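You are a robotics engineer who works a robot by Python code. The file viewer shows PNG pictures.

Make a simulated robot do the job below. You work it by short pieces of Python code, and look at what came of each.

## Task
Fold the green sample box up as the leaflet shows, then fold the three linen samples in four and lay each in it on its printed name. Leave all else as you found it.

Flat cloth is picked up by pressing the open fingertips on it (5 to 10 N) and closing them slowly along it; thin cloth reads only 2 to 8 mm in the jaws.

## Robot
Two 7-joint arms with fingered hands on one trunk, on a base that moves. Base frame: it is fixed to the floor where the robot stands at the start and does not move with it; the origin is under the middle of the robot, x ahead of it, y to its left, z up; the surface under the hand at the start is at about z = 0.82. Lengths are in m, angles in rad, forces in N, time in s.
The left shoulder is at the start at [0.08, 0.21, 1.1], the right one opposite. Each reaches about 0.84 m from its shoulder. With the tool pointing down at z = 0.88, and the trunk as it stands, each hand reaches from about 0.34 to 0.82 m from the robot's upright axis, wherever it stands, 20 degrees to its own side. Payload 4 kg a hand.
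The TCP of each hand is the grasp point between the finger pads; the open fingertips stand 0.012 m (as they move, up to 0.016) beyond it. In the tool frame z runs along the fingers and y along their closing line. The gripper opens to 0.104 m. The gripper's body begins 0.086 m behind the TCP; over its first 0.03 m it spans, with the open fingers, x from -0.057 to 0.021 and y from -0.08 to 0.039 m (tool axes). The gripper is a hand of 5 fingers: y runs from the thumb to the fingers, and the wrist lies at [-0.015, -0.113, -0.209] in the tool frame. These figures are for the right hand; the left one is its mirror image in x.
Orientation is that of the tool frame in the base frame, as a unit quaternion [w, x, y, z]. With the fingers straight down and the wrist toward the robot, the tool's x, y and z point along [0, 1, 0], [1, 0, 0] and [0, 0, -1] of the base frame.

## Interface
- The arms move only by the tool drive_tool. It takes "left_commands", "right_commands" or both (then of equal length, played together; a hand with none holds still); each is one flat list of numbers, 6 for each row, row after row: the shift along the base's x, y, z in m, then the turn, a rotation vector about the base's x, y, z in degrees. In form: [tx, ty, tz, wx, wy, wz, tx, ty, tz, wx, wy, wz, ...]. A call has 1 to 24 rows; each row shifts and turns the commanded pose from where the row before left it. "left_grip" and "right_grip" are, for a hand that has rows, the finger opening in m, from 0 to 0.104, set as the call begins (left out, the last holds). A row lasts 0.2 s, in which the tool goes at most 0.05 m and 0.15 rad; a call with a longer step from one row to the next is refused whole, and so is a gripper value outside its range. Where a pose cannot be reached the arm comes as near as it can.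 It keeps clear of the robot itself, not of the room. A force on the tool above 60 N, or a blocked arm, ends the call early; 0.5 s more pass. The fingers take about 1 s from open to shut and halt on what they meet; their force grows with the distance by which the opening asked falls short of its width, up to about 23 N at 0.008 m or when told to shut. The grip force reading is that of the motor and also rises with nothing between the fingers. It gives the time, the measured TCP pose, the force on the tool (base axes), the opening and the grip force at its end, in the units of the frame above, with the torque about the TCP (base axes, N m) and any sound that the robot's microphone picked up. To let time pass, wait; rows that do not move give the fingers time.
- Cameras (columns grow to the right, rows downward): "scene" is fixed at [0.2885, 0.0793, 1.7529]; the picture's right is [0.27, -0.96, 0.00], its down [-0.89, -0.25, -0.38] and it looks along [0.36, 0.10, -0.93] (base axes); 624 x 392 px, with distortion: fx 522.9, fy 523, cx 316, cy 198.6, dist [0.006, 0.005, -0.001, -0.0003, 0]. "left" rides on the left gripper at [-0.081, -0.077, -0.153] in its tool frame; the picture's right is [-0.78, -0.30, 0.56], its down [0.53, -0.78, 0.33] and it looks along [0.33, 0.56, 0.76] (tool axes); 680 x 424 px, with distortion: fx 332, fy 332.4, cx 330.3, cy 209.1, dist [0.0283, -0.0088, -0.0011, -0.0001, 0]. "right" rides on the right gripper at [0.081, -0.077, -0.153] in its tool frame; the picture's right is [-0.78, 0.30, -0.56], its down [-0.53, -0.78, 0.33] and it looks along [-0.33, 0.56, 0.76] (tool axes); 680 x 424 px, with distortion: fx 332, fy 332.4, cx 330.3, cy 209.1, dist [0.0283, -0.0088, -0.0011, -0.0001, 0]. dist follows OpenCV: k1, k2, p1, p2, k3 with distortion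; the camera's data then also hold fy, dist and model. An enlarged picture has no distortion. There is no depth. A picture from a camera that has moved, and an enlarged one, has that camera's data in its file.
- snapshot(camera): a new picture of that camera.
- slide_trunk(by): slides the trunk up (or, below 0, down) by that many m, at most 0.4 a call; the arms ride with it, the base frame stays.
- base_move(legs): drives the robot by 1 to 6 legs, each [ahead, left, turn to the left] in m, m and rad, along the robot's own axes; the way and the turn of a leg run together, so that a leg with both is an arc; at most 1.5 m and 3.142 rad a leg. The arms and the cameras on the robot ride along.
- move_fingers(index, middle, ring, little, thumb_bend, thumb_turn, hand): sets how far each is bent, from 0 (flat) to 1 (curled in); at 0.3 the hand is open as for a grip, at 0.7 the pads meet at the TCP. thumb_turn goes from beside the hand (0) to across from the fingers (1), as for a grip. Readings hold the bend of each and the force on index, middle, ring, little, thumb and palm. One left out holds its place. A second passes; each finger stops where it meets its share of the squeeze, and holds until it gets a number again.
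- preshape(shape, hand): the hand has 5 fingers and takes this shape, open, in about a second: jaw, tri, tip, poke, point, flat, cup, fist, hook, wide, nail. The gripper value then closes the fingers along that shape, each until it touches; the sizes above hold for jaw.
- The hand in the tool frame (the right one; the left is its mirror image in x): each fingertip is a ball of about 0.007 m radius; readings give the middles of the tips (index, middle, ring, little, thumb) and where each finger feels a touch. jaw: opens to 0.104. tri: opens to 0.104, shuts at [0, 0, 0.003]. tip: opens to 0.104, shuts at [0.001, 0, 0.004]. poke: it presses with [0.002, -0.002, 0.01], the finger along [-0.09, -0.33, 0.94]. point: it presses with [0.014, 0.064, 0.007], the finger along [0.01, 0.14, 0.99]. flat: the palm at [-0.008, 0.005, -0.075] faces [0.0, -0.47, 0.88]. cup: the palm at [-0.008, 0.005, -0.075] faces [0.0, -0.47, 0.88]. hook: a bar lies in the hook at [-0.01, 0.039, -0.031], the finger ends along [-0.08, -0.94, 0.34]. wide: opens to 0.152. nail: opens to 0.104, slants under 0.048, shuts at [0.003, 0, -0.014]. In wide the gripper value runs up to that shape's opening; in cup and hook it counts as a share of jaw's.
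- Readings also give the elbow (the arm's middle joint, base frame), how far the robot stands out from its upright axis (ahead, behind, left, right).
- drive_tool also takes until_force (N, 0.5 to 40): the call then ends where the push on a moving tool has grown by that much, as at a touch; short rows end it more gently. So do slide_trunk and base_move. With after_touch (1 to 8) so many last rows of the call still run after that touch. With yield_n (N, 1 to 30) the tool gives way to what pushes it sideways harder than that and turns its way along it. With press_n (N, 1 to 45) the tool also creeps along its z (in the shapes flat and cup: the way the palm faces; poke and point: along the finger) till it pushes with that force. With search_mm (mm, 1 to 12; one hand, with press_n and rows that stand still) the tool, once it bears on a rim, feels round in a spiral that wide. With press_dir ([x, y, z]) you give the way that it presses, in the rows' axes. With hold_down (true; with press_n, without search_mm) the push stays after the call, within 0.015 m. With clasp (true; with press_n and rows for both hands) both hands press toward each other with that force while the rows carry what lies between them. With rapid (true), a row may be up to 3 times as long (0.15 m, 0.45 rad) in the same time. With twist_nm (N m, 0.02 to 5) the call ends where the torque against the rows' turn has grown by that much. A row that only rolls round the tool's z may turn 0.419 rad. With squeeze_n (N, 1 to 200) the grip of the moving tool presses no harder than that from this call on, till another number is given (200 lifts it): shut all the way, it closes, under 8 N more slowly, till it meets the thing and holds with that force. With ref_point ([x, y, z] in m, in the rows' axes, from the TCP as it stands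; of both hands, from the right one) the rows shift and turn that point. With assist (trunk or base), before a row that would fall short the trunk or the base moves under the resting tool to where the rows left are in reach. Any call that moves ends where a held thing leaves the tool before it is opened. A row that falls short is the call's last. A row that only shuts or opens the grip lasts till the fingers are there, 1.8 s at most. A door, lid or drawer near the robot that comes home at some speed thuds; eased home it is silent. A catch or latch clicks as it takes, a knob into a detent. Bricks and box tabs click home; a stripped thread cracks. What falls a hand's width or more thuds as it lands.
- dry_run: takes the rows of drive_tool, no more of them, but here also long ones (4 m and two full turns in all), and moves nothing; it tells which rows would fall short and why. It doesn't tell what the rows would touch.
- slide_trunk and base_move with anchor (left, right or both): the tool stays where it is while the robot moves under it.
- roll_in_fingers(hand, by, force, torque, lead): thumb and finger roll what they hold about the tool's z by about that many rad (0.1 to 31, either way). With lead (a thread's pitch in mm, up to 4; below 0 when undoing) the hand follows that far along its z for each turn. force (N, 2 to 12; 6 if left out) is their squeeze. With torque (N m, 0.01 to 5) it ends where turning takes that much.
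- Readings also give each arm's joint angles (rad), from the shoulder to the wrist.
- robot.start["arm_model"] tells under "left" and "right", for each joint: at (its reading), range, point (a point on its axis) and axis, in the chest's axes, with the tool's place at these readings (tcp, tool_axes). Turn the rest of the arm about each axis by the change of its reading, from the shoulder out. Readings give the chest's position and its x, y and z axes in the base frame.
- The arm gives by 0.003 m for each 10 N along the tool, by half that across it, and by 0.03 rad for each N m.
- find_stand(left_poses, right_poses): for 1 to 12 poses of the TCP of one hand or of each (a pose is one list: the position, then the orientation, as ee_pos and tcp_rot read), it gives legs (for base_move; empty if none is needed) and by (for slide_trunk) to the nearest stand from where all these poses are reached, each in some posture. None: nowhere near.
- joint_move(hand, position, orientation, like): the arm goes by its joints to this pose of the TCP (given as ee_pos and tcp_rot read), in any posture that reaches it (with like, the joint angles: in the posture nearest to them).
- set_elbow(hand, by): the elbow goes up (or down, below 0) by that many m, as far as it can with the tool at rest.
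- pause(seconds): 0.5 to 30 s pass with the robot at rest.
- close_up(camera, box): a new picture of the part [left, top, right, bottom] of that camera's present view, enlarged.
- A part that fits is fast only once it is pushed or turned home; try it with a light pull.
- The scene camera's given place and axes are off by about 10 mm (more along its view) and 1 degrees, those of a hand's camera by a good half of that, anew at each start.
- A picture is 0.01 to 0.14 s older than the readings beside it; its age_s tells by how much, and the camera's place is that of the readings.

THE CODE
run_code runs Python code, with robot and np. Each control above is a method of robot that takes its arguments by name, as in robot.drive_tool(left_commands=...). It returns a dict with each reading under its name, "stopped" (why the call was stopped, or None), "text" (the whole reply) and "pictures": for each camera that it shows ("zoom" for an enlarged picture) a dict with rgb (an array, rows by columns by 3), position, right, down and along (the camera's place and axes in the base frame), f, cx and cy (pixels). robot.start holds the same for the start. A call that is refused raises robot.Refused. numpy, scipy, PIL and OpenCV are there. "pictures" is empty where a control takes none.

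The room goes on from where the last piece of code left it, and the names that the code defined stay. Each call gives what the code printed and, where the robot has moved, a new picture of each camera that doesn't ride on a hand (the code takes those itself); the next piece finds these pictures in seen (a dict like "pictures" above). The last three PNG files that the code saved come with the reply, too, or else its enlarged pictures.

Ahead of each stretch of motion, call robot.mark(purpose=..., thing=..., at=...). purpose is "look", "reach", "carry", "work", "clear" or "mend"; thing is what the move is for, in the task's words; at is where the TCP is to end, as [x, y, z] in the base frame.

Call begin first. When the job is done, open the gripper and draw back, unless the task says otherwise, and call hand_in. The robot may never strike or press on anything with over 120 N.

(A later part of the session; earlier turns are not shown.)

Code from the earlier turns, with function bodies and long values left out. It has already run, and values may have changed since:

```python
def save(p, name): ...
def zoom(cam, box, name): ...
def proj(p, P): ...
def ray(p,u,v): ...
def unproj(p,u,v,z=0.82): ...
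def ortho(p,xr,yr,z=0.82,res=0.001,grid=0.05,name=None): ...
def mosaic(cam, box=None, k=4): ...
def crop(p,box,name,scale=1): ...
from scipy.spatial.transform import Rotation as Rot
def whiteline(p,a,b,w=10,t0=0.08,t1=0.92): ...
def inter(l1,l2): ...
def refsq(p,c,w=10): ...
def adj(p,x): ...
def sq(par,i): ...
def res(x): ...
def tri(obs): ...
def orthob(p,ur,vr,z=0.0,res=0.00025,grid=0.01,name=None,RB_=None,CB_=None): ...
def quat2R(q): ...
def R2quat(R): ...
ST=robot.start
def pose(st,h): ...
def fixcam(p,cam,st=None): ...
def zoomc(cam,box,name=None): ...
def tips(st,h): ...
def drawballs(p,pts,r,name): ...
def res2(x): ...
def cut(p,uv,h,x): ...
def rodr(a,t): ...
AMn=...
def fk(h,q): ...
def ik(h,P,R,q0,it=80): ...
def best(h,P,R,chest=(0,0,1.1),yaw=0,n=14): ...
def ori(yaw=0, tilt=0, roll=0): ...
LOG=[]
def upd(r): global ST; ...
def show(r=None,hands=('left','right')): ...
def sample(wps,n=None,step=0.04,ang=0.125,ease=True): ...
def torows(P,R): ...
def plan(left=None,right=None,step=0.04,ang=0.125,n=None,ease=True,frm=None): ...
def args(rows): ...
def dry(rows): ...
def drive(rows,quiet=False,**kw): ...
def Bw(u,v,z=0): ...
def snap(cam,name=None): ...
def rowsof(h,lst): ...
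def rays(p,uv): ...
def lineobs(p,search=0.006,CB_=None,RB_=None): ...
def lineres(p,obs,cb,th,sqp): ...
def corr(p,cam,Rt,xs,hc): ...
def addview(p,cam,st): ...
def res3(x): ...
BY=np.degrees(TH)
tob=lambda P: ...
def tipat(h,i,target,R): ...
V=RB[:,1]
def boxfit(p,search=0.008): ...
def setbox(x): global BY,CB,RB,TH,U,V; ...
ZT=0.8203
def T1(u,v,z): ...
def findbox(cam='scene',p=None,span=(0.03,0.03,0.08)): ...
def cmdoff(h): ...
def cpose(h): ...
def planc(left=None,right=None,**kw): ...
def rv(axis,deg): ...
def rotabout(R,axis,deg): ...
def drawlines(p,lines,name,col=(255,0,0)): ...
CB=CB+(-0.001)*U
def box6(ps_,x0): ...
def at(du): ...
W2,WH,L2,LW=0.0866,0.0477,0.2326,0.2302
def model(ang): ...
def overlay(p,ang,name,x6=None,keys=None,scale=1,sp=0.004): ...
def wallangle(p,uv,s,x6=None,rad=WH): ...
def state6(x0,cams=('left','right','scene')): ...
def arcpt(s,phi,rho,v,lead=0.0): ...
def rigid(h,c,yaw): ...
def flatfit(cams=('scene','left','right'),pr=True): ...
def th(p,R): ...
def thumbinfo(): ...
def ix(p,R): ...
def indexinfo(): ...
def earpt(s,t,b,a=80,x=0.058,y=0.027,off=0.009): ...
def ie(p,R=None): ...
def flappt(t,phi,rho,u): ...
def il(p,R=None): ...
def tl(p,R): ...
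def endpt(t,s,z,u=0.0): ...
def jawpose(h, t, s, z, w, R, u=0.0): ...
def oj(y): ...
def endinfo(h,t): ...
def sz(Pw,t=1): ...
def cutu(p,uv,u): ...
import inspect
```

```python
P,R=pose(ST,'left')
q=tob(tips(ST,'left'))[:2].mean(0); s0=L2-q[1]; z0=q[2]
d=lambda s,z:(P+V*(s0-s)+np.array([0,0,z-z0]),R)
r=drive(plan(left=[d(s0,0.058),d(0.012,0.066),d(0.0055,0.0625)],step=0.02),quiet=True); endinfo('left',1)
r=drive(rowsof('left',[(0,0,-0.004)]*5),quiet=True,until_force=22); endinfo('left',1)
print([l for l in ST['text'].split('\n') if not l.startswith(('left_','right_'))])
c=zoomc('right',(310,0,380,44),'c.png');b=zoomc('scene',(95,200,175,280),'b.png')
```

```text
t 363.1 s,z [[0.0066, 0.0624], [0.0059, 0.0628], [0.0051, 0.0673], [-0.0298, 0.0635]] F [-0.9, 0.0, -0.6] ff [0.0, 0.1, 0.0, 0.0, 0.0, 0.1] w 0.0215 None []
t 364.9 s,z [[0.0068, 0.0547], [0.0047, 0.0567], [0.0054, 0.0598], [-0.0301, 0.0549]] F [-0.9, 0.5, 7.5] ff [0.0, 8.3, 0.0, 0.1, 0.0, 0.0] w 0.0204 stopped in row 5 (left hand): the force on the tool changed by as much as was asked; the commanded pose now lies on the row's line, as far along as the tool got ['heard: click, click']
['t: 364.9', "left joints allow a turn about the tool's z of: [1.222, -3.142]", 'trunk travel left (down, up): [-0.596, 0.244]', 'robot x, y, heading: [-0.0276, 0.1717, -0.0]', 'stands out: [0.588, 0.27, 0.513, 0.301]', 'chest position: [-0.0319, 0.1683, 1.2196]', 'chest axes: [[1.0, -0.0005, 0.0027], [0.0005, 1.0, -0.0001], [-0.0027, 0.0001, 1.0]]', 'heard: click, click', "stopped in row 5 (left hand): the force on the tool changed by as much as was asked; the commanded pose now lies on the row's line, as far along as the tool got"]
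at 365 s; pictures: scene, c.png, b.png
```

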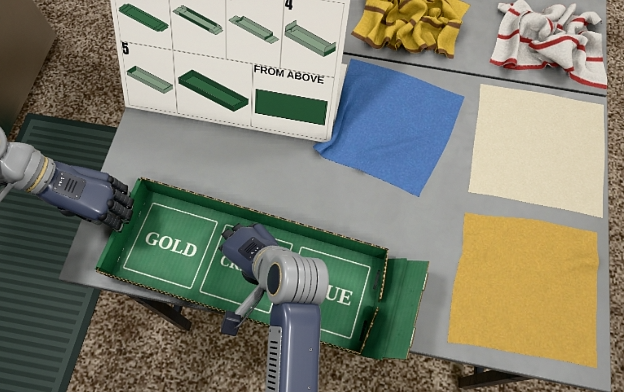

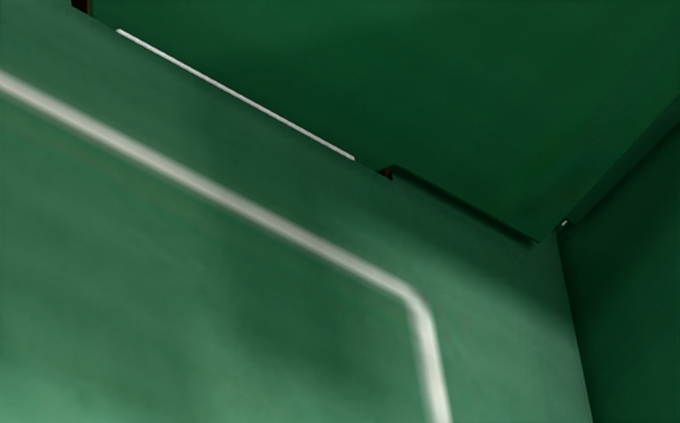

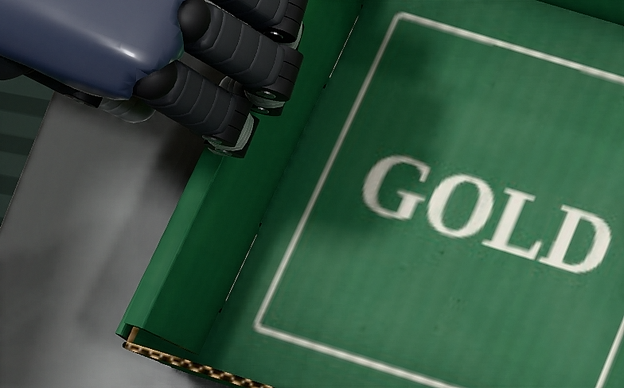

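```python
b=zoomc('scene',(310,230,450,370),'b.png')
overlay(b,dict(far=89,near=89,fr=85,nr=85,fl=90,nl=90,r1=50,r2=0,r3=0,l1=90,l2=90,l3=90),'o.png')
```

```text
at 365 s; pictures: b.png, o.png
```

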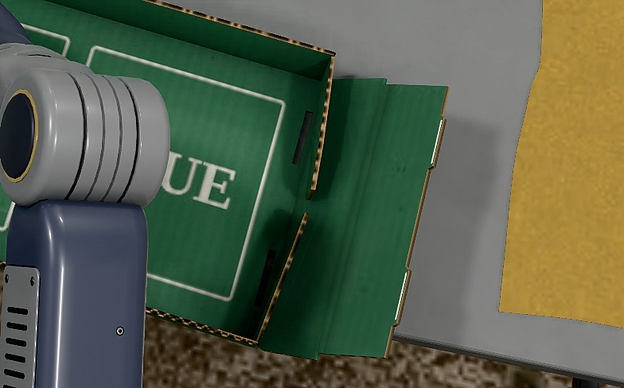

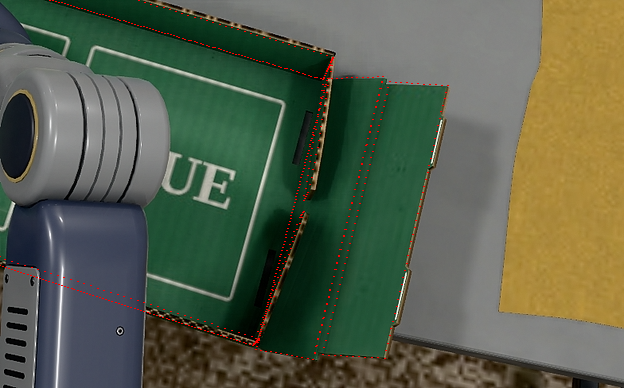

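```python
PL,RL=pose(ST,'left'); PR,RR=pose(ST,'right')
RLh=ori(BY-72); 
Rr=lambda y,t=6:ori(BY+y,t)
wl=[(PL+[0,0,0.03],RL),(Bw(0,0.10,0.085),ori(BY-80)),(Bw(0,-0.005,0.05),RLh)]
wr=[(PR+[0,0,0.03],RR),(Bw(0,-0.14,0.11),Rr(72,3)),jawpose('right',-1,-0.06,0.115,0.046,Rr(82)),jawpose('right',-1,-0.092,0.098,0.046,Rr(84))]
rows=planc(left=wl,right=wr)
print({h:len(v) for h,v in rows.items()})
d=dry(rows); print(d['text'])
for s_,z_,y in[(-.092,.092,84),(-.082,.074,84),(-.008,.088,86),(.041,.059,87),(.028,.009,87),(.012,.009,88)]:
    o=best('right',*jawpose('right',-1,s_,z_,0.046,Rr(y)),chest=np.array(ST['chest position']))
    print(s_,z_,None if o is None else (round(o[0],2),o[1].round(2),o[2].round(2)))
o=best('left',Bw(0,-0.01,0.012),RLh,chest=np.array(ST['chest position']));print(o)
print(ST['right_joint angles'],AMn['right']['rng'].T)
```

```text
{'left': 12, 'right': 12}
DRY 12 rows: every row is in reach
left fingertips at the last pose, as now bent (base frame): [[0.49, 0.238, 0.869], [0.507, 0.244, 0.869], [0.522, 0.247, 0.873], [0.539, 0.249, 0.885], [0.486, 0.276, 0.871]]
right fingertips at the last pose, as now bent (base frame): [[0.472, -0.055, 0.922], [0.49, -0.052, 0.922], [0.505, -0.055, 0.926], [0.521, -0.057, 0.939], [0.467, -0.138, 0.917]]
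every row is in reach
left fingertips at the last pose, as now bent (base frame): [[0.49, 0.238, 0.869], [0.507, 0.244, 0.869], [0.522, 0.247, 0.873], [0.539, 0.249, 0.885], [0.486, 0.276, 0.871]]
right fingertips at the last pose, as now bent (base frame): [[0.472, -0.055, 0.922], [0.49, -0.052, 0.922], [0.505, -0.055, 0.926], [0.521, -0.057, 0.939], [0.467, -0.138, 0.917]]
-0.092 0.092 (np.float64(0.27), array([ 0.82,  0.87, -0.76,  1.19,  1.34, -1.74, -1.35]), array([ 0.19, -0.21,  1.01]))
-0.082 0.074 (np.float64(0.23), array([-0.17,  1.5 ,  1.96,  1.18, -1.19, -1.78, -2.48]), array([0.34, 0.03, 1.21]))
-0.008 0.088 (np.float64(0.29), array([-0.36,  1.58,  2.  ,  1.28, -1.2 , -1.72, -2.42]), array([0.32, 0.08, 1.23]))
0.041 0.059 (np.float64(0.3), array([-0.5 ,  1.45,  1.93,  1.26, -1.01, -1.71, -2.34]), array([0.3 , 0.12, 1.19]))
0.028 0.009 (np.float64(0.42), array([-0.37,  1.45,  2.15,  1.16, -1.15, -1.54, -2.44]), array([0.32, 0.08, 1.19]))
0.012 0.009 (np.float64(0.25), array([-0.42,  1.22,  1.78,  1.13, -0.78, -1.76, -2.33]), array([0.3 , 0.09, 1.12]))
(np.float64(1.020356275266888), array([ 0.6555,  1.0622, -1.5453,  1.2492,  1.5542, -0.9609, -0.8504]), array([0.2413, 0.5522, 1.0744]))
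[-0.817, 0.66, 0.642, 1.189, 0.112, -1.286, -0.857] [[-1.8675 -1.1519 -2.5656  0.0349 -2.8623 -2.0071 -3.002 ]
 [ 1.8675  2.1642  2.5656  2.5656  2.8623  2.0071  3.002 ]]
at 365 s; pictures: scene
```

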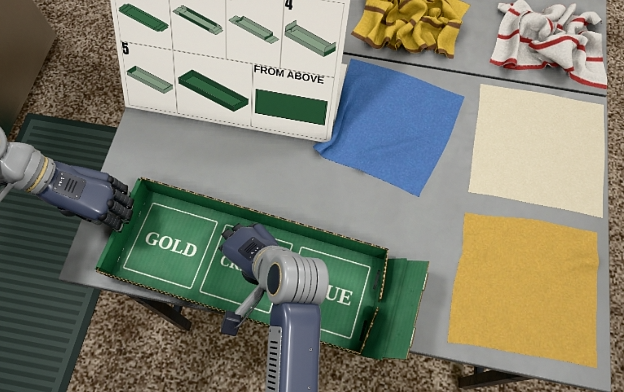

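```python
seq=[(-.082,.074,.046,84,6),(-.058,.078,.046,85,6),(-.033,.085,.046,86,6),(-.008,.088,.046,87,6),(.014,.088,.046,87,6),(.031,.077,.046,87,6),(.041,.059,.046,87,6),(.043,.048,.042,87,5),(.042,.038,.042,87,4),(.037,.026,.033,87,3),(.031,.016,.027,87,2),(.030,.008,.027,87,2),(.012,.009,.010,87,2),(.0055,.062,.021,87,2)]
W=[cpose('right')]+wr+[jawpose('right',-1,s_,z_,w_,Rr(y,tl)) for s_,z_,w_,y,tl in seq]
rr=torows(np.array([w[0] for w in W]),Rot.from_matrix([w[1] for w in W]))
d=dry({'right':rr})
print(Rot.from_matrix(pose(ST,'right')[1]@ori(0).T).as_euler('zyx',degrees=True))
```

```text
DRY 18 rows: every row is in reach
right fingertips at the last pose, as now bent (base frame): [[0.476, 0.055, 0.886], [0.493, 0.059, 0.886], [0.509, 0.057, 0.89], [0.525, 0.057, 0.903], [0.475, -0.028, 0.886]]
[59.7337 -0.3501  0.8553]
at 365 s; pictures: scene
```

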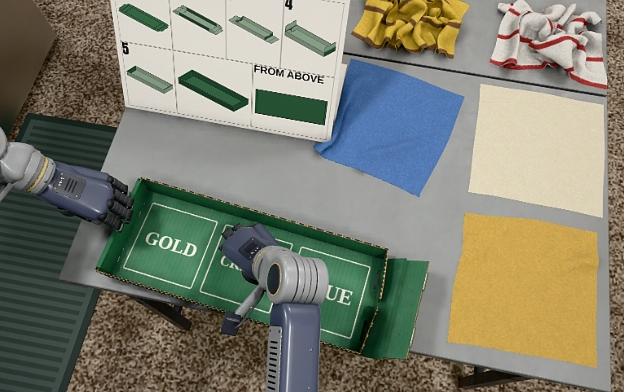

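```python
wl=[(PL+[0,0,0.03],RL),(Bw(0,0.10,0.08),ori(BY-80)),(Bw(0,0.0,0.045),RLh),(Bw(0,-0.005,0.017),RLh)]
wr=[(PR+[0,0,0.03],RR),(Bw(0,-0.14,0.11),Rr(72,3)),jawpose('right',-1,-0.06,0.118,0.046,Rr(82)),jawpose('right',-1,-0.096,0.106,0.046,Rr(84))]
rows=planc(left=wl,right=wr)
robot.mark(purpose='reach',thing='right end flap of the green sample box (left hand holds the base)',at=wr[-1][0].round(4).tolist())
r=drive(rows,quiet=True,left_grip=0.052); print(r['stopped']); endinfo('right',-1); print(tob(tips(ST,'left')).round(4))
if not r['stopped']:
    robot.mark(purpose='work',thing='base of the green sample box, held down',at=Bw(0,-0.005,0.012).round(4).tolist())
    r=drive(rowsof('left',[(0,0,-0.003),(0,0,-0.002),(0,0,0),(0,0,0)]),quiet=True,press_n=30,hold_down=True)
    print(r['stopped'],ST['left_ft_force'],tob(tips(ST,'left')).round(4)); endinfo('right',-1)
q=snap('right','r.png')
b=zoomc('scene',(310,230,450,370))
overlay(b,dict(far=89,near=89,fr=85,nr=85,fl=90,nl=90,r1=50,r2=0,r3=0,l1=90,l2=90,l3=90),'o.png')
```

```text
None
t 368.6 s,z [[-0.083, 0.11], [-0.085, 0.11], [-0.086, 0.1142], [-0.169, 0.1041]] F [0.3, 0.3, 0.0] ff [0.0, 0.0, 0.1, 0.0, 0.0, 0.0] w 0.0729 None []
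[[ 0.004  -0.0362  0.0139]
 [ 0.0207 -0.0298  0.0137]
 [ 0.0349 -0.025   0.018 ]
 [ 0.0506 -0.0231  0.0293]
 [-0.0109  0.0304  0.0154]]
None [-1.5, 0.9, 30.5] [[ 0.0037 -0.0365  0.0084]
 [ 0.0183 -0.0315  0.0092]
 [ 0.0344 -0.0272  0.0125]
 [ 0.0501 -0.0253  0.0239]
 [-0.0115  0.0292  0.0093]]
t 369.9 s,z [[-0.085, 0.1081], [-0.087, 0.1081], [-0.088, 0.1123], [-0.1709, 0.102]] F [-0.5, -0.7, -1.3] ff [0.0, 0.0, 0.0, 0.1, 0.1, 0.0] w 0.0729 None []
at 370 s; pictures: scene, r.png, o.png
```

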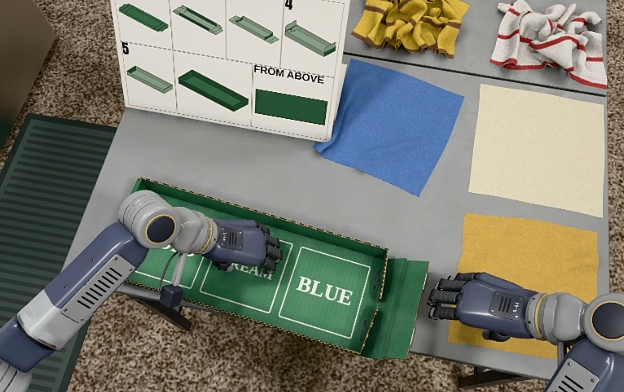

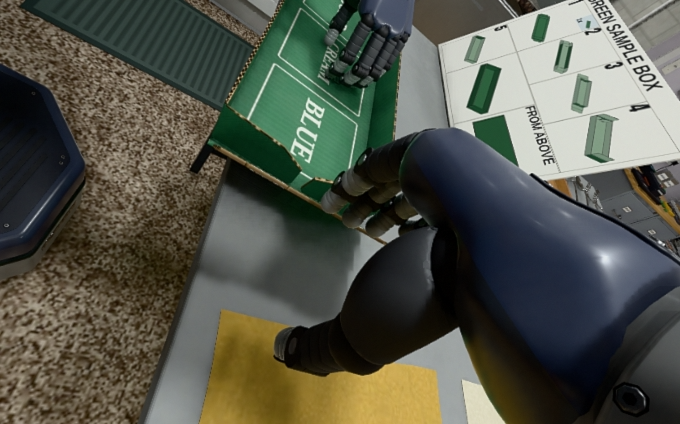

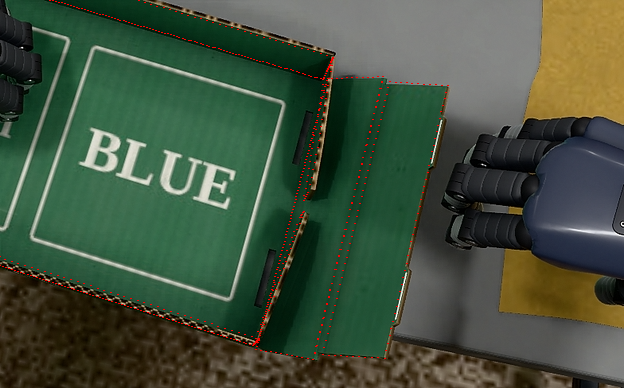

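```python
J=lambda s_,z_,w_,y,tl:jawpose('right',-1,s_,z_,w_,Rr(y,tl))
seq1=[(-.092,.092,.046,84,6),(-.082,.076,.046,84,6),(-.058,.080,.046,85,6),(-.033,.087,.046,86,6),(-.008,.090,.046,87,6),(.014,.090,.046,87,6),(.031,.079,.046,87,6),(.041,.061,.046,87,6)]
robot.mark(purpose='work',thing='right end flap of the green sample box',at=J(*seq1[-1])[0].round(4).tolist())
rows=plan(right=[J(*a) for a in seq1],step=0.014)
print(len(rows['right']))
r=drive(rows,quiet=True,right_grip=0.046); endinfo('right',-1)
q=snap('right','r.png'); b=zoomc('scene',(310,230,450,370),'b.png'); l=zoomc('left',(130,0,400,170),'l.png')
```

```text
14
t 373.2 s,z [[0.0439, 0.0632], [0.0412, 0.0632], [0.04, 0.0675], [-0.0187, 0.058]] F [-0.4, -1.1, 2.7] ff [1.1, 1.7, 0.0, 0.1, 0.0, 0.0] w 0.0475 None []
at 373 s; pictures: scene, r.png, b.png, l.png
```

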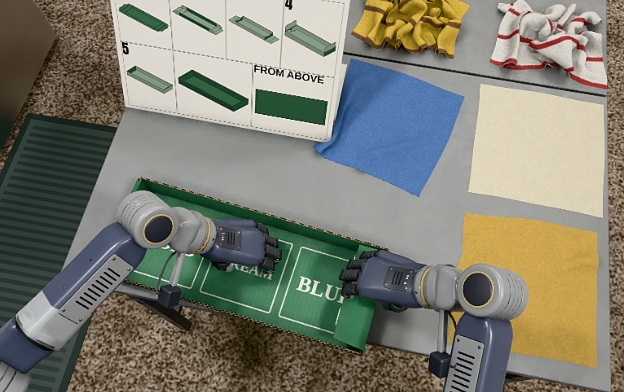

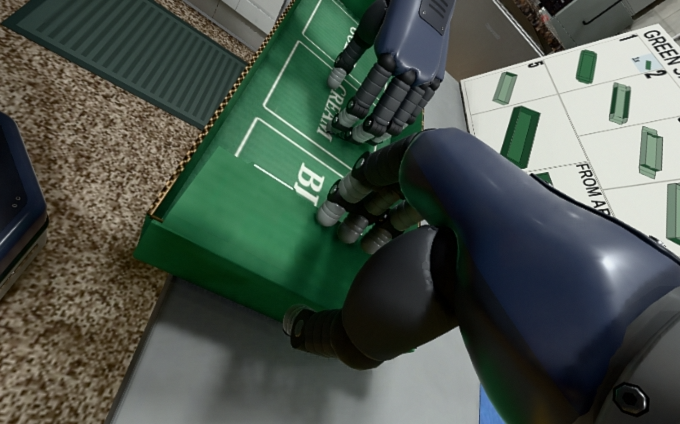

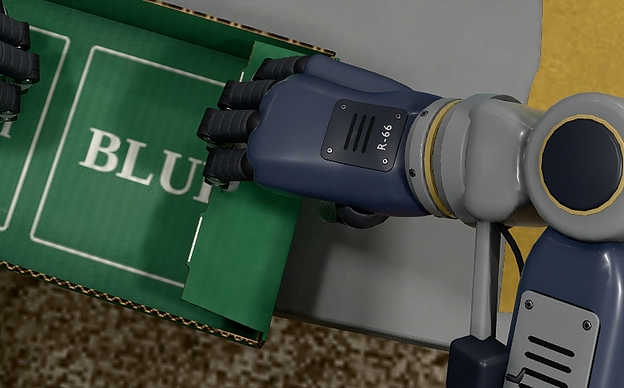

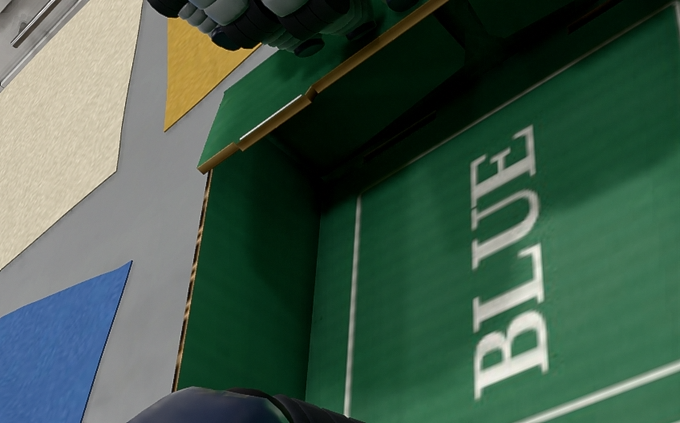

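```python
r=drive(plan(right=[J(.043,.049,.042,87,5),J(.042,.038,.042,87,4)],step=0.012,ease=False),quiet=True,right_grip=0.042); endinfo('right',-1)
if not r['stopped']:
    r=drive(planc(right=[J(.037,.025,.033,87,3)],step=0.008,ease=False),quiet=True,right_grip=0.033); endinfo('right',-1)
l=zoomc('left',(130,0,400,170),'l.png'); q=snap('right','r.png')
print(cmdoff('right'))
```

```text
t 374.3 s,z [[0.0443, 0.0389], [0.0421, 0.0402], [0.04, 0.0432], [-0.0158, 0.0359]] F [0.0, -0.1, 4.1] ff [0.0, 3.7, 0.0, 0.1, 0.1, 0.0] w 0.0428 None []
t 375.2 s,z [[0.038, 0.0297], [0.0391, 0.0298], [0.0359, 0.0332], [-0.0076, 0.0287]] F [0.1, 1.4, 4.0] ff [1.2, 2.6, 0.4, 0.1, 1.1, 0.0] w 0.0371 None []
[ 0.0017 -0.0021 -0.0038]
at 375 s; pictures: scene, l.png, r.png
```

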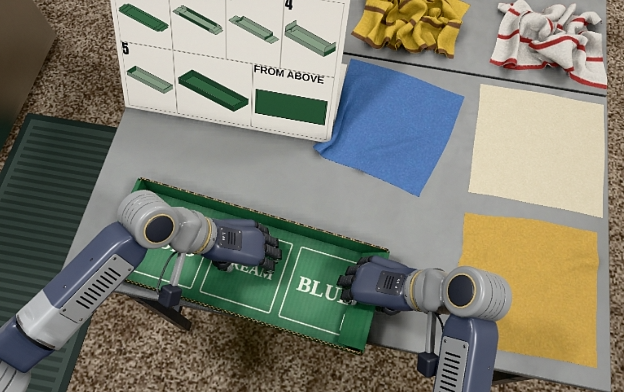

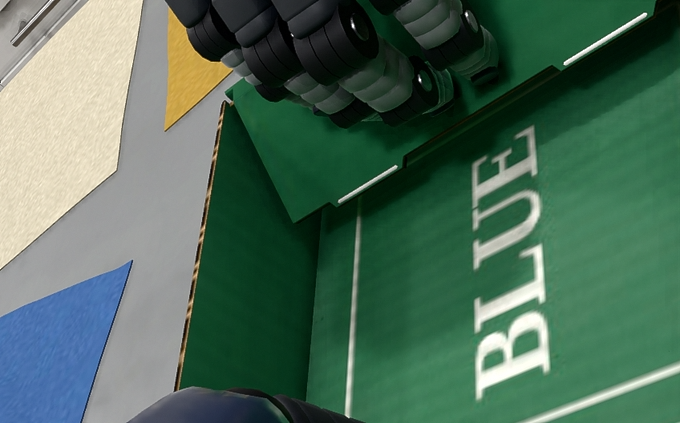

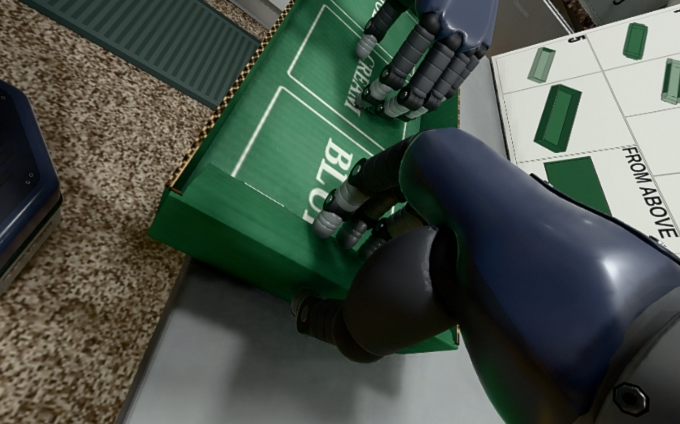

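```python
r=drive(planc(right=[J(.031,.014,.025,87,2),J(.0275,.0055,.025,87,2)],step=0.007,ease=False),quiet=True,right_grip=0.025); endinfo('right',-1)
print(cmdoff('right'))
l=zoomc('left',(200,20,400,145),'l.png')
```

```text
t 376.4 s,z [[0.0315, 0.0101], [0.0326, 0.0102], [0.0295, 0.013], [-0.0092, 0.0094]] F [0.2, 1.9, 3.8] ff [1.5, 0.3, 1.6, 0.0, 1.0, 0.0] w 0.0326 None []
[ 0.0008 -0.0021 -0.0028]
at 377 s; pictures: scene, l.png
```

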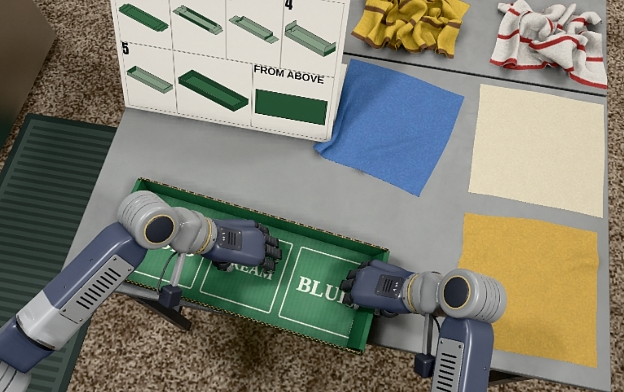

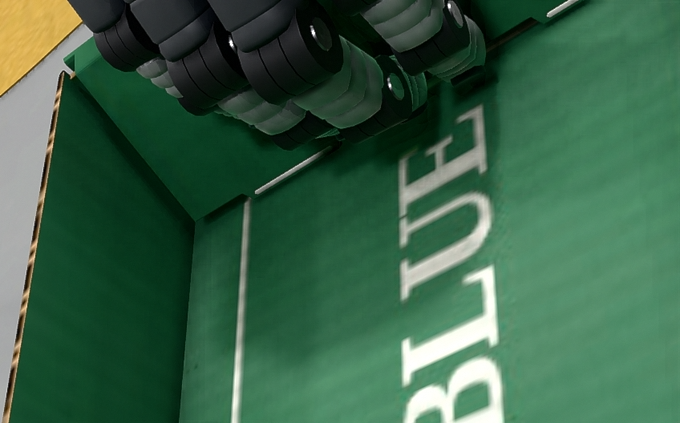

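```python
r=drive(rowsof('right',[(0,-0.001,-0.0012),(0,-0.001,0),(0,-0.0015,0.0005),(0,-0.0015,0.0005),(0,-0.001,0.001),(0,-0.001,0.001),(0,-0.001,0.001),(0,-0.001,0.001),(0,0,0),(0,0,0)]),quiet=True,right_grip=0.0)
endinfo('right',-1); print(cmdoff('right'))
l=zoomc('left',(230,30,400,136),'l.png')
```

```text
t 379.1 s,z [[0.0118, 0.0091], [0.0128, 0.0086], [0.014, 0.0117], [-0.0064, 0.0104]] F [0.5, 1.4, -0.3] ff [8.0, 3.9, 0.4, 1.9, 12.5, 0.0] w 0.016 None []
[ 0.0003 -0.0015  0.0024]
at 379 s; pictures: scene, l.png
```

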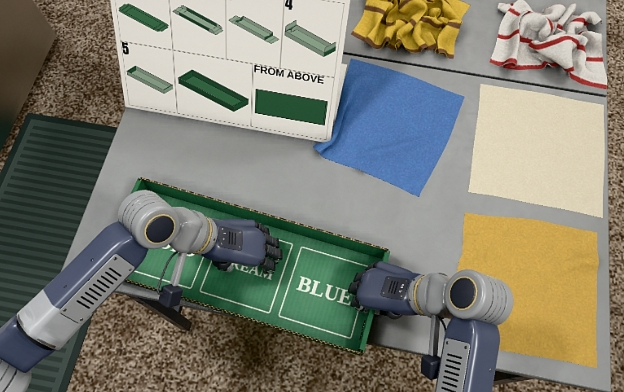

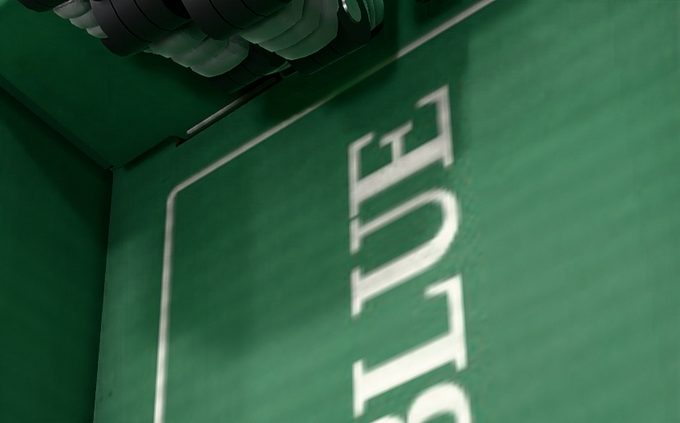

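```python
r=drive(rowsof('right',[(0,0,-0.002),(0,0,-0.002),(0,0,-0.0015),(0,0,0)]),quiet=True); endinfo('right',-1)
l0=zoomc('left',(245,50,325,100),'l0.png')
robot.mark(purpose='work',thing='top of the right end wall of the green sample box',at=endpt(-1,-0.012,0.058).round(4).tolist())
r=drive(rowsof('right',[(0,0,0.001),(0,0,0.003),(0,0,0.010),(0,0,0.012)]),quiet=True,right_grip=0.022); endinfo('right',-1)
l=zoomc('left',(230,0,420,120),'l.png')
```

```text
t 380.5 s,z [[0.0118, 0.0092], [0.0129, 0.0089], [0.0132, 0.0131], [-0.0057, 0.0107]] F [-0.8, 2.3, 4.0] ff [9.6, 6.3, 1.2, 2.7, 17.9, 0.1] w 0.0117 None []
t 382.4 s,z [[0.0177, 0.0291], [0.015, 0.0291], [0.0141, 0.0324], [-0.0202, 0.03]] F [0.3, -0.5, -0.6] ff [0.1, 0.0, 0.1, 0.0, 0.0, 0.0] w 0.0207 None []
at 382 s; pictures: scene, l0.png, l.png
```

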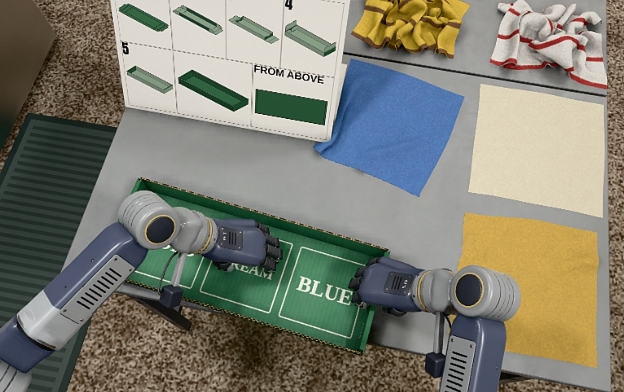

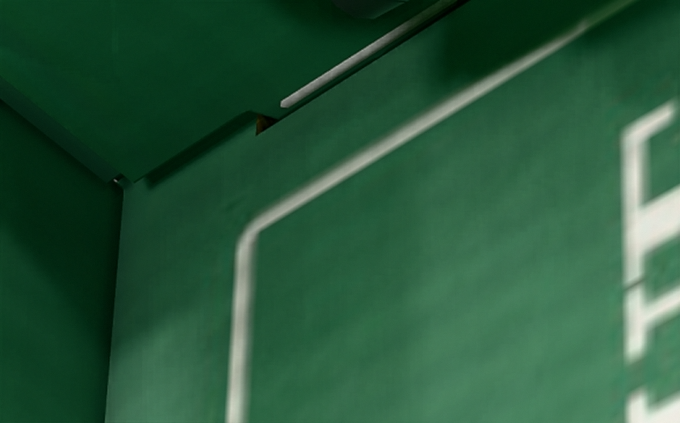

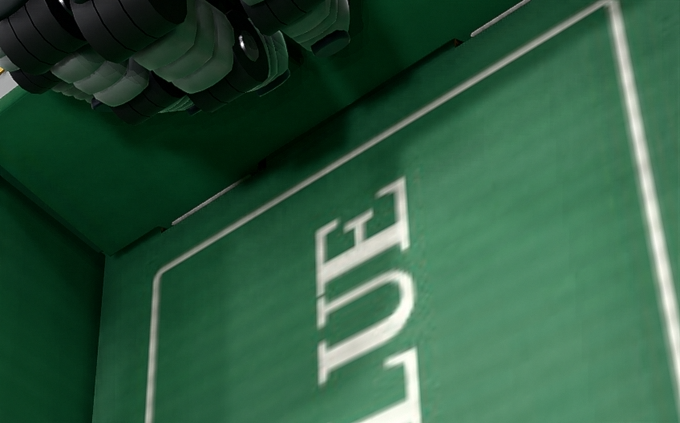

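```python
P,R=pose(ST,'right')
q=tob(tips(ST,'right'))[:2].mean(0); s0=L2+q[1]; z0=q[2]
d=lambda s,z:(P-V*(s0-s)+np.array([0,0,z-z0]),R)
r=drive(plan(right=[d(s0,0.058),d(0.012,0.066),d(0.0058,0.0625)],step=0.02),quiet=True); endinfo('right',-1)
r=drive(rowsof('right',[(0,0,-0.004)]*5),quiet=True,until_force=22); endinfo('right',-1)
l=zoomc('left',(230,0,420,120),'l.png')
```

```text
t 383.7 s,z [[0.0077, 0.0645], [0.005, 0.0645], [0.004, 0.0679], [-0.0303, 0.0654]] F [0.9, -0.9, -0.1] ff [0.0, 0.1, 0.0, 0.1, 0.1, 0.0] w 0.0207 None []
t 385.2 s,z [[0.0112, 0.0532], [0.0073, 0.0566], [0.0078, 0.057], [-0.0267, 0.0537]] F [-0.8, 3.8, 17.6] ff [0.2, 17.0, 0.1, 0.1, 0.0, 0.0] w 0.0229 None ['heard: click, click']
at 385 s; pictures: scene, l.png
```

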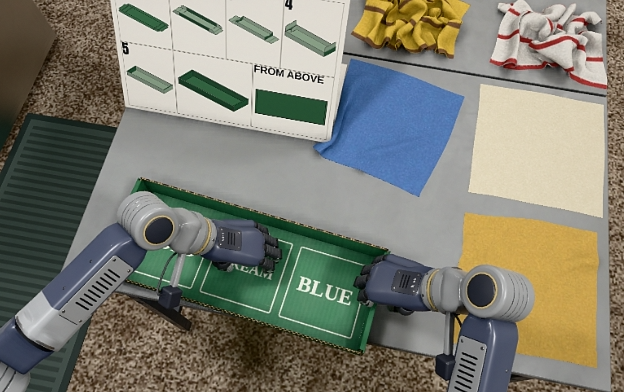

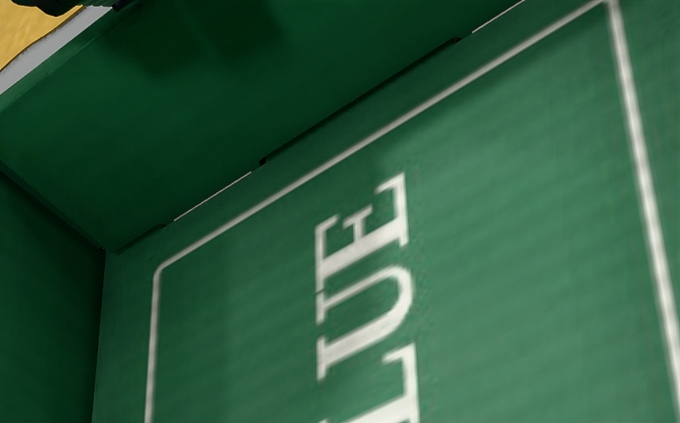

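```python
s=snap('scene')
for uv in [(190,328),(135,298),(455,377),(508,374),(500,390)]:
    print(uv,np.round(unproj(s,uv[0],uv[1],0.02),3))
z0=ZT+0.012
KP={'left':[((0.485,-0.125,z0),-18,0),((0.59,-0.125,z0+0.11),-18,0),((0.70,-0.125,z0),-18,0),((0.775,-0.115,z0),-18,0),
            ((0.655,-0.12,z0),-85,0),((0.655,-0.31,z0),-85,0),((0.56,0.01,z0+0.13),-85,0),((0.56,0.12,z0),-85,0),((0.55,0.26,z0),-85,0),((0.54,0.42,z0+0.13),-85,0),((0.54,0.31,z0),-85,0)],
    'right':[((0.485,-0.325,z0),18,0),((0.59,-0.325,z0+0.11),18,0),((0.70,-0.325,z0),18,0),((0.775,-0.32,z0),18,0),
            ((0.655,-0.33,z0),90,0),((0.655,-0.14,z0),90,0),((0.54,0.42,z0+0.13),92,0),((0.54,0.31,z0),92,0),((0.55,0.17,z0),92,0),((0.84,-0.0,z0),45,0)]}
for ch in [(0.10,0.0,1.22),(0.10,0.03,1.15),(0.10,-0.05,1.15),(0.06,0.0,1.15)]:
    print(ch)
    for h in KP:
        out=[]
        for P_,y,t in KP[h]:
            o=best(h,P_,ori(y,t),chest=np.array(ch),n=10); out.append('--' if o is None else '%.2f'%o[0])
        print('  ',h,out)
```

```text
(190, 328) [0.429 0.532 0.02 ]
(135, 298) [0.473 0.739 0.02 ]
(455, 377) [ 0.502 -0.314  0.02 ]
(508, 374) [ 0.553 -0.471  0.02 ]
(500, 390) [ 0.5   -0.453  0.02 ]
(0.1, 0.0, 1.22)
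   left ['0.62', '0.63', '0.77', '0.17', '0.60', '--', '0.59', '0.94', '0.68', '0.23', '0.60']
   right ['0.66', '0.50', '0.71', '0.68', '0.38', '0.45', '--', '0.27', '0.86', '--']
(0.1, 0.03, 1.15)
   left ['0.51', '0.64', '0.78', '0.22', '0.65', '--', '0.62', '0.69', '0.74', '0.33', '0.66']
   right ['0.43', '0.55', '0.54', '0.75', '0.16', '0.17', '--', '0.68', '0.89', '--']
(0.1, -0.05, 1.15)
   left ['0.58', '0.53', '0.86', '0.64', '0.87', '--', '0.67', '0.65', '0.33', '0.08', '0.33']
   right ['0.44', '0.44', '0.58', '0.84', '0.29', '0.40', '--', '--', '0.59', '--']
(0.06, 0.0, 1.15)
   left ['0.59', '0.65', '0.66', '--', '0.43', '--', '0.61', '0.58', '0.71', '0.18', '0.38']
   right ['0.55', '0.33', '0.72', '0.51', '0.21', '0.25', '--', '0.08', '0.56', '--']
at 385 s; pictures: none, as the robot has not moved
```

```python
PL,RL=pose(ST,'left')
wr=[J(0.009,0.061,0.022,87,2),J(0.020,0.058,0.022,88,1),J(0.0215,0.040,0.022,88,0),J(0.0215,0.022,0.022,88,0)]
wl=[(PL+[0,0,0.035],RL),(PL+[-0.01,0.0,0.08],ori(BY-66)),(PL+[-0.04,-0.01,0.115],ori(BY-52))]
rows=planc(left=wl,right=wr,step=0.03); print(len(rows['left']))
robot.mark(purpose='reach',thing='right end wall of the green sample box',at=wr[-1][0].round(4).tolist())
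r=drive(rows,quiet=True); endinfo('right',-1)
if not r['stopped']:
    r=drive(rowsof('right',[(0,0,0)]),quiet=True,right_grip=0.0); endinfo('right',-1)
p=findbox()
```

```text
7
t 387.9 s,z [[0.0224, 0.0246], [0.0217, 0.0249], [0.0196, 0.0278], [-0.0153, 0.027]] F [-0.5, -0.5, -0.1] ff [0.0, 0.1, 0.0, 0.0, 0.1, 0.0] w 0.0211 None []
t 389.4 s,z [[0.0114, 0.0236], [0.0094, 0.0252], [0.0071, 0.0272], [-0.0084, 0.0257]] F [-0.4, 0.4, -0.1] ff [17.6, 3.5, 1.3, 0.2, 22.6, 0.0] w 0.0015 None []
box scene [0.5258 0.2546 0.8228] yaw -10.76 n 97 rms 0.15 edge dist 0.1189
at 389 s; pictures: scene
```

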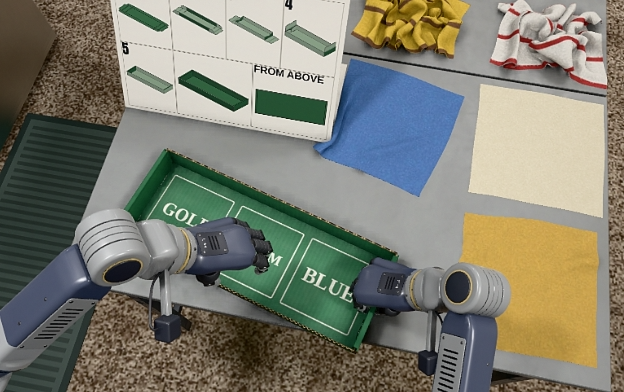

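```python
def boxmove(h,c,yaw):
    P,R=pose(ST,h); Rz=Rot.from_euler('z',yaw-BY,degrees=True).as_matrix()
    return (np.r_[c[:2],CB[2]]+Rz@(P-CB),Rz@R)
tg=boxmove('right',np.array([0.55,0.215]),4.5)
print(tg[0],Rot.from_matrix(tg[1]@ori(0).T).as_euler('zyx',degrees=True))
rows=plan(right=[tg],step=0.018,ang=0.06)
d=dry(rows)
if 'fall short' not in d['text']:
    robot.mark(purpose='carry',thing='green sample box',at=tg[0].round(4).tolist())
    r=drive(rows,quiet=True); print(r['stopped'],ST['right_ft_force'],ST['right_joint angles'])
    old=CB.copy(); setbox(np.r_[0.55,0.215,np.radians(3)]); p=findbox()
```

```text
[ 0.5613 -0.0123  0.8511] [100.7926   0.7642  -0.765 ]
DRY 7 rows: every row is in reach
right fingertips at the last pose, as now bent (base frame): [[0.552, -0.008, 0.845], [0.573, -0.005, 0.846], [0.589, -0.002, 0.849], [0.604, -0.001, 0.862], [0.563, -0.025, 0.847]]
None [-0.4, -0.4, 0.4] [0.227, 1.094, -0.415, 0.428, 0.977, -1.663, -1.812]
box scene [0.555  0.2159 0.8228] yaw 3.90 n 99 rms 0.17 edge dist 0.1455
at 391 s; pictures: scene
```

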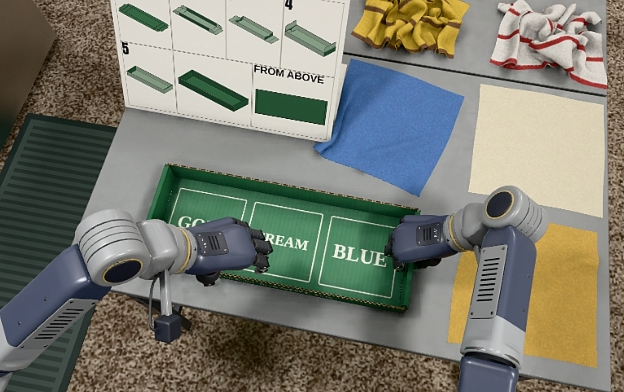

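```python
PR,RR=pose(ST,'right'); PL,RL=pose(ST,'left')
wr=[(PR+[0,0,0.001],RR),(PR+[0,0,0.05],RR),(np.array([0.50,-0.07,0.93]),ori(68)),(np.array([0.3625,-0.153,0.925]),ori(18))]
wl=[(np.array([0.3625,0.047,0.925]),ori(-18))]
r0=rowsof('right',[(0,0,0),(0,0,0.003)])
rows=plan(left=wl,right=wr[1:])
rows={'left':np.r_[np.zeros((2,6)),rows['left']],'right':np.r_[r0['right'],rows['right']]}
d=dry(rows)
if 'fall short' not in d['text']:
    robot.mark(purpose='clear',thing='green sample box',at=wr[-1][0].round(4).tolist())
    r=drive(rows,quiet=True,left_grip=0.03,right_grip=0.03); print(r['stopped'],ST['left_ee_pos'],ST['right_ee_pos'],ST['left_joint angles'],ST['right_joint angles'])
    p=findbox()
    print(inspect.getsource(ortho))
```

```text
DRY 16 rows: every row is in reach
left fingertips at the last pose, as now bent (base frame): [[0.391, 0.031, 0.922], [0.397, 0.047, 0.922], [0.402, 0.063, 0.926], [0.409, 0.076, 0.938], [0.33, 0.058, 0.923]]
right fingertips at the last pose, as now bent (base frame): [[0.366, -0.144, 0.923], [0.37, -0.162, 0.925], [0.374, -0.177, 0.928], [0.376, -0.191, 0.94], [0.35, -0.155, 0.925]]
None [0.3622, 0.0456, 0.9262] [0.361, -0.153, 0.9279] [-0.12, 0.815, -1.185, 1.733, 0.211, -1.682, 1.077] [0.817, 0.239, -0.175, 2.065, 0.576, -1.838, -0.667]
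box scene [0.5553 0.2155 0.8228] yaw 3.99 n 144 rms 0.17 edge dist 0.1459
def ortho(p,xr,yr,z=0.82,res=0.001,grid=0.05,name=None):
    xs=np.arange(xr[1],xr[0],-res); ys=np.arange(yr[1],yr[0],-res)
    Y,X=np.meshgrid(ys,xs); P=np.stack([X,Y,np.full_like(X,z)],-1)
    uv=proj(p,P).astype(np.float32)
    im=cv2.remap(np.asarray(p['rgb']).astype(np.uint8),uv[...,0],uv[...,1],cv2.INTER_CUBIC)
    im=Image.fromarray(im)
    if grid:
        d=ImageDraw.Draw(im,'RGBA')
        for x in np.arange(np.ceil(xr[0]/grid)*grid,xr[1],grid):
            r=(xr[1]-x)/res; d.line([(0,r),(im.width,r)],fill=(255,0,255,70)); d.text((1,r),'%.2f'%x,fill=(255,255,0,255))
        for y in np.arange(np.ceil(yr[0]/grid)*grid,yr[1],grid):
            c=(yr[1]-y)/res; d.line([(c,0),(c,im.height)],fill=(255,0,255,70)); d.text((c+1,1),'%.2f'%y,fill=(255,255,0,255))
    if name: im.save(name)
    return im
at 397 s; pictures: scene
```

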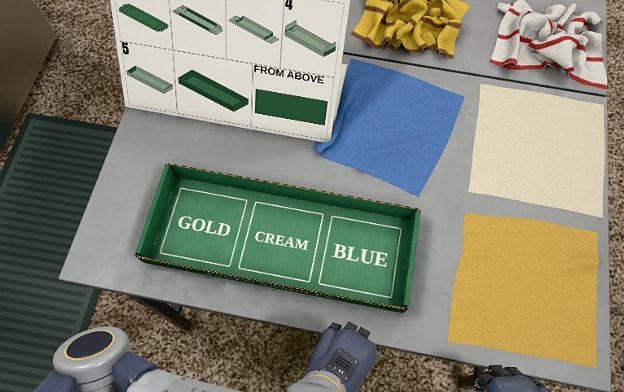

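```python
zg=zoomc('scene',(400,195,624,385)); zc=zoomc('scene',(430,70,624,230)); zb=zoomc('scene',(290,45,490,210))
ortho(zg,(0.42,0.76),(-0.39,-0.05),z=ZT+0.001,res=0.0004,name='g.png')
ortho(zc,(0.71,1.03),(-0.38,-0.05),z=ZT+0.001,res=0.0004,name='c.png')
ortho(zb,(0.67,1.02),(-0.09,0.26),z=ZT+0.001,res=0.0004,name='b.png')
```

```text
at 397 s; pictures: g.png, c.png, b.png
```

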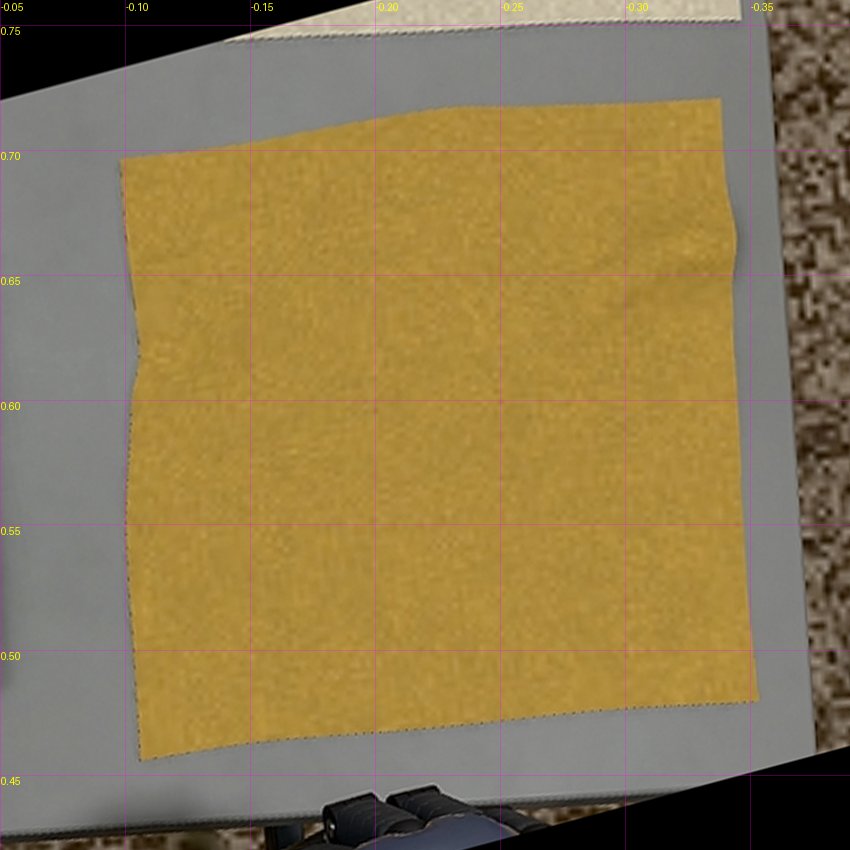

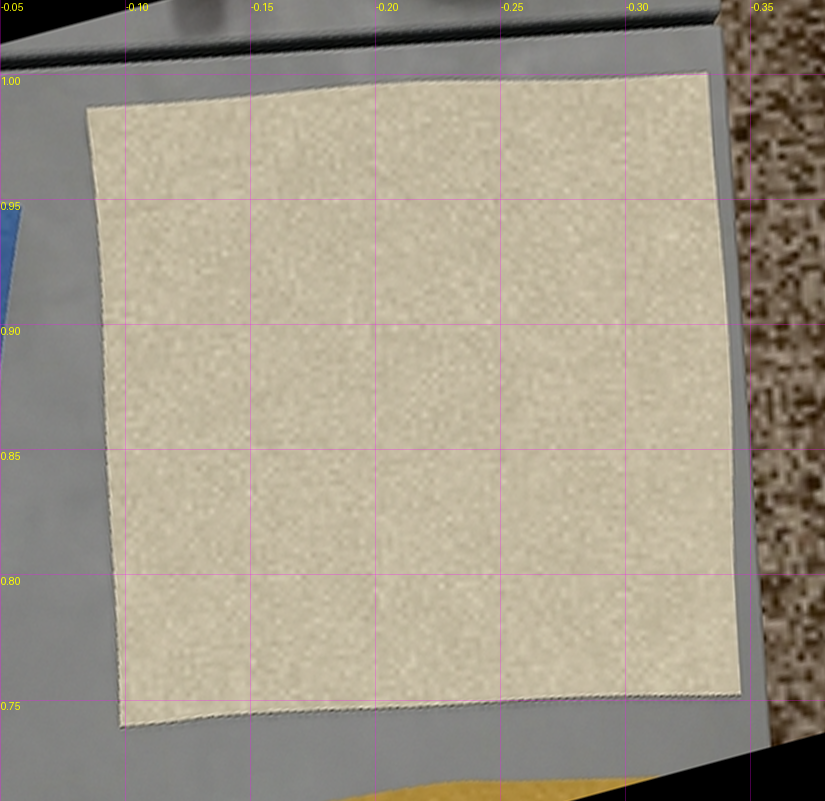

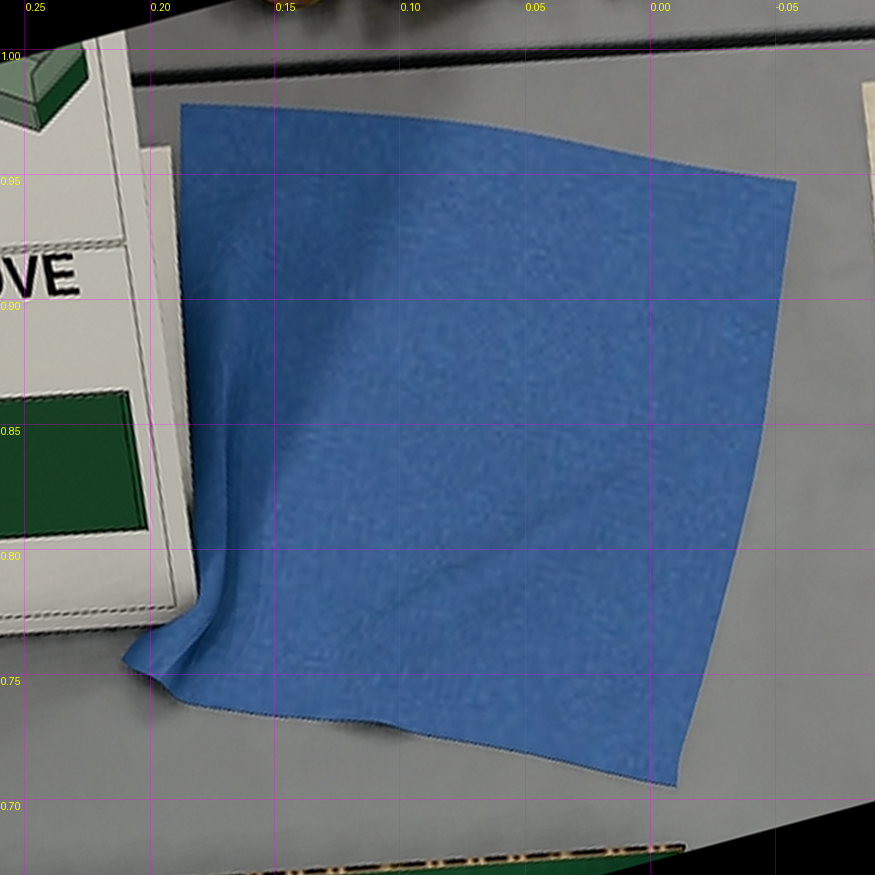

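```python
GOLD=dict(nl=np.array([0.4556,-0.106]),nr=np.array([0.4796,-0.3536]),fl=np.array([0.6964,-0.098]),fr=np.array([0.7208,-0.3384]))
robot.mark(purpose='reach',thing='near corners of the gold linen sample',at=[0.49,-0.325,0.925])
r=upd(robot.base_move(legs=[[0.1225,-0.175,0.0]]))
print(r['stopped'],r['robot x, y, heading'],r['left_ee_pos'],r['right_ee_pos'],r['stands out'],r['chest position'])
l=snap('left','l.png'); q=snap('right','r.png')
print(ST['left_fingertips'],ST['right_fingertips'],ST['left_gripper_width'],ST['right_gripper_width'])
```

```text
None [0.0906, -0.0051, 0.007] [0.4834, -0.1255, 0.9261] [0.4841, -0.3252, 0.928] [0.456, 0.27, 0.28, 0.424] [0.0933, -0.0064, 1.2209]
[[-0.0061, 0.0219, 0.0039], [0.0111, 0.0218, 0.0038], [0.0267, 0.0231, 0.0002], [0.0422, 0.0246, -0.0129], [-0.0006, -0.0223, 0.0035]] [[0.0059, 0.022, 0.0041], [-0.0117, 0.0216, 0.0035], [-0.0275, 0.0228, 0.0], [-0.0432, 0.0254, -0.0125], [0.0006, -0.0228, 0.0028]] 0.029 0.0298
at 399 s; pictures: scene, l.png, r.png
```

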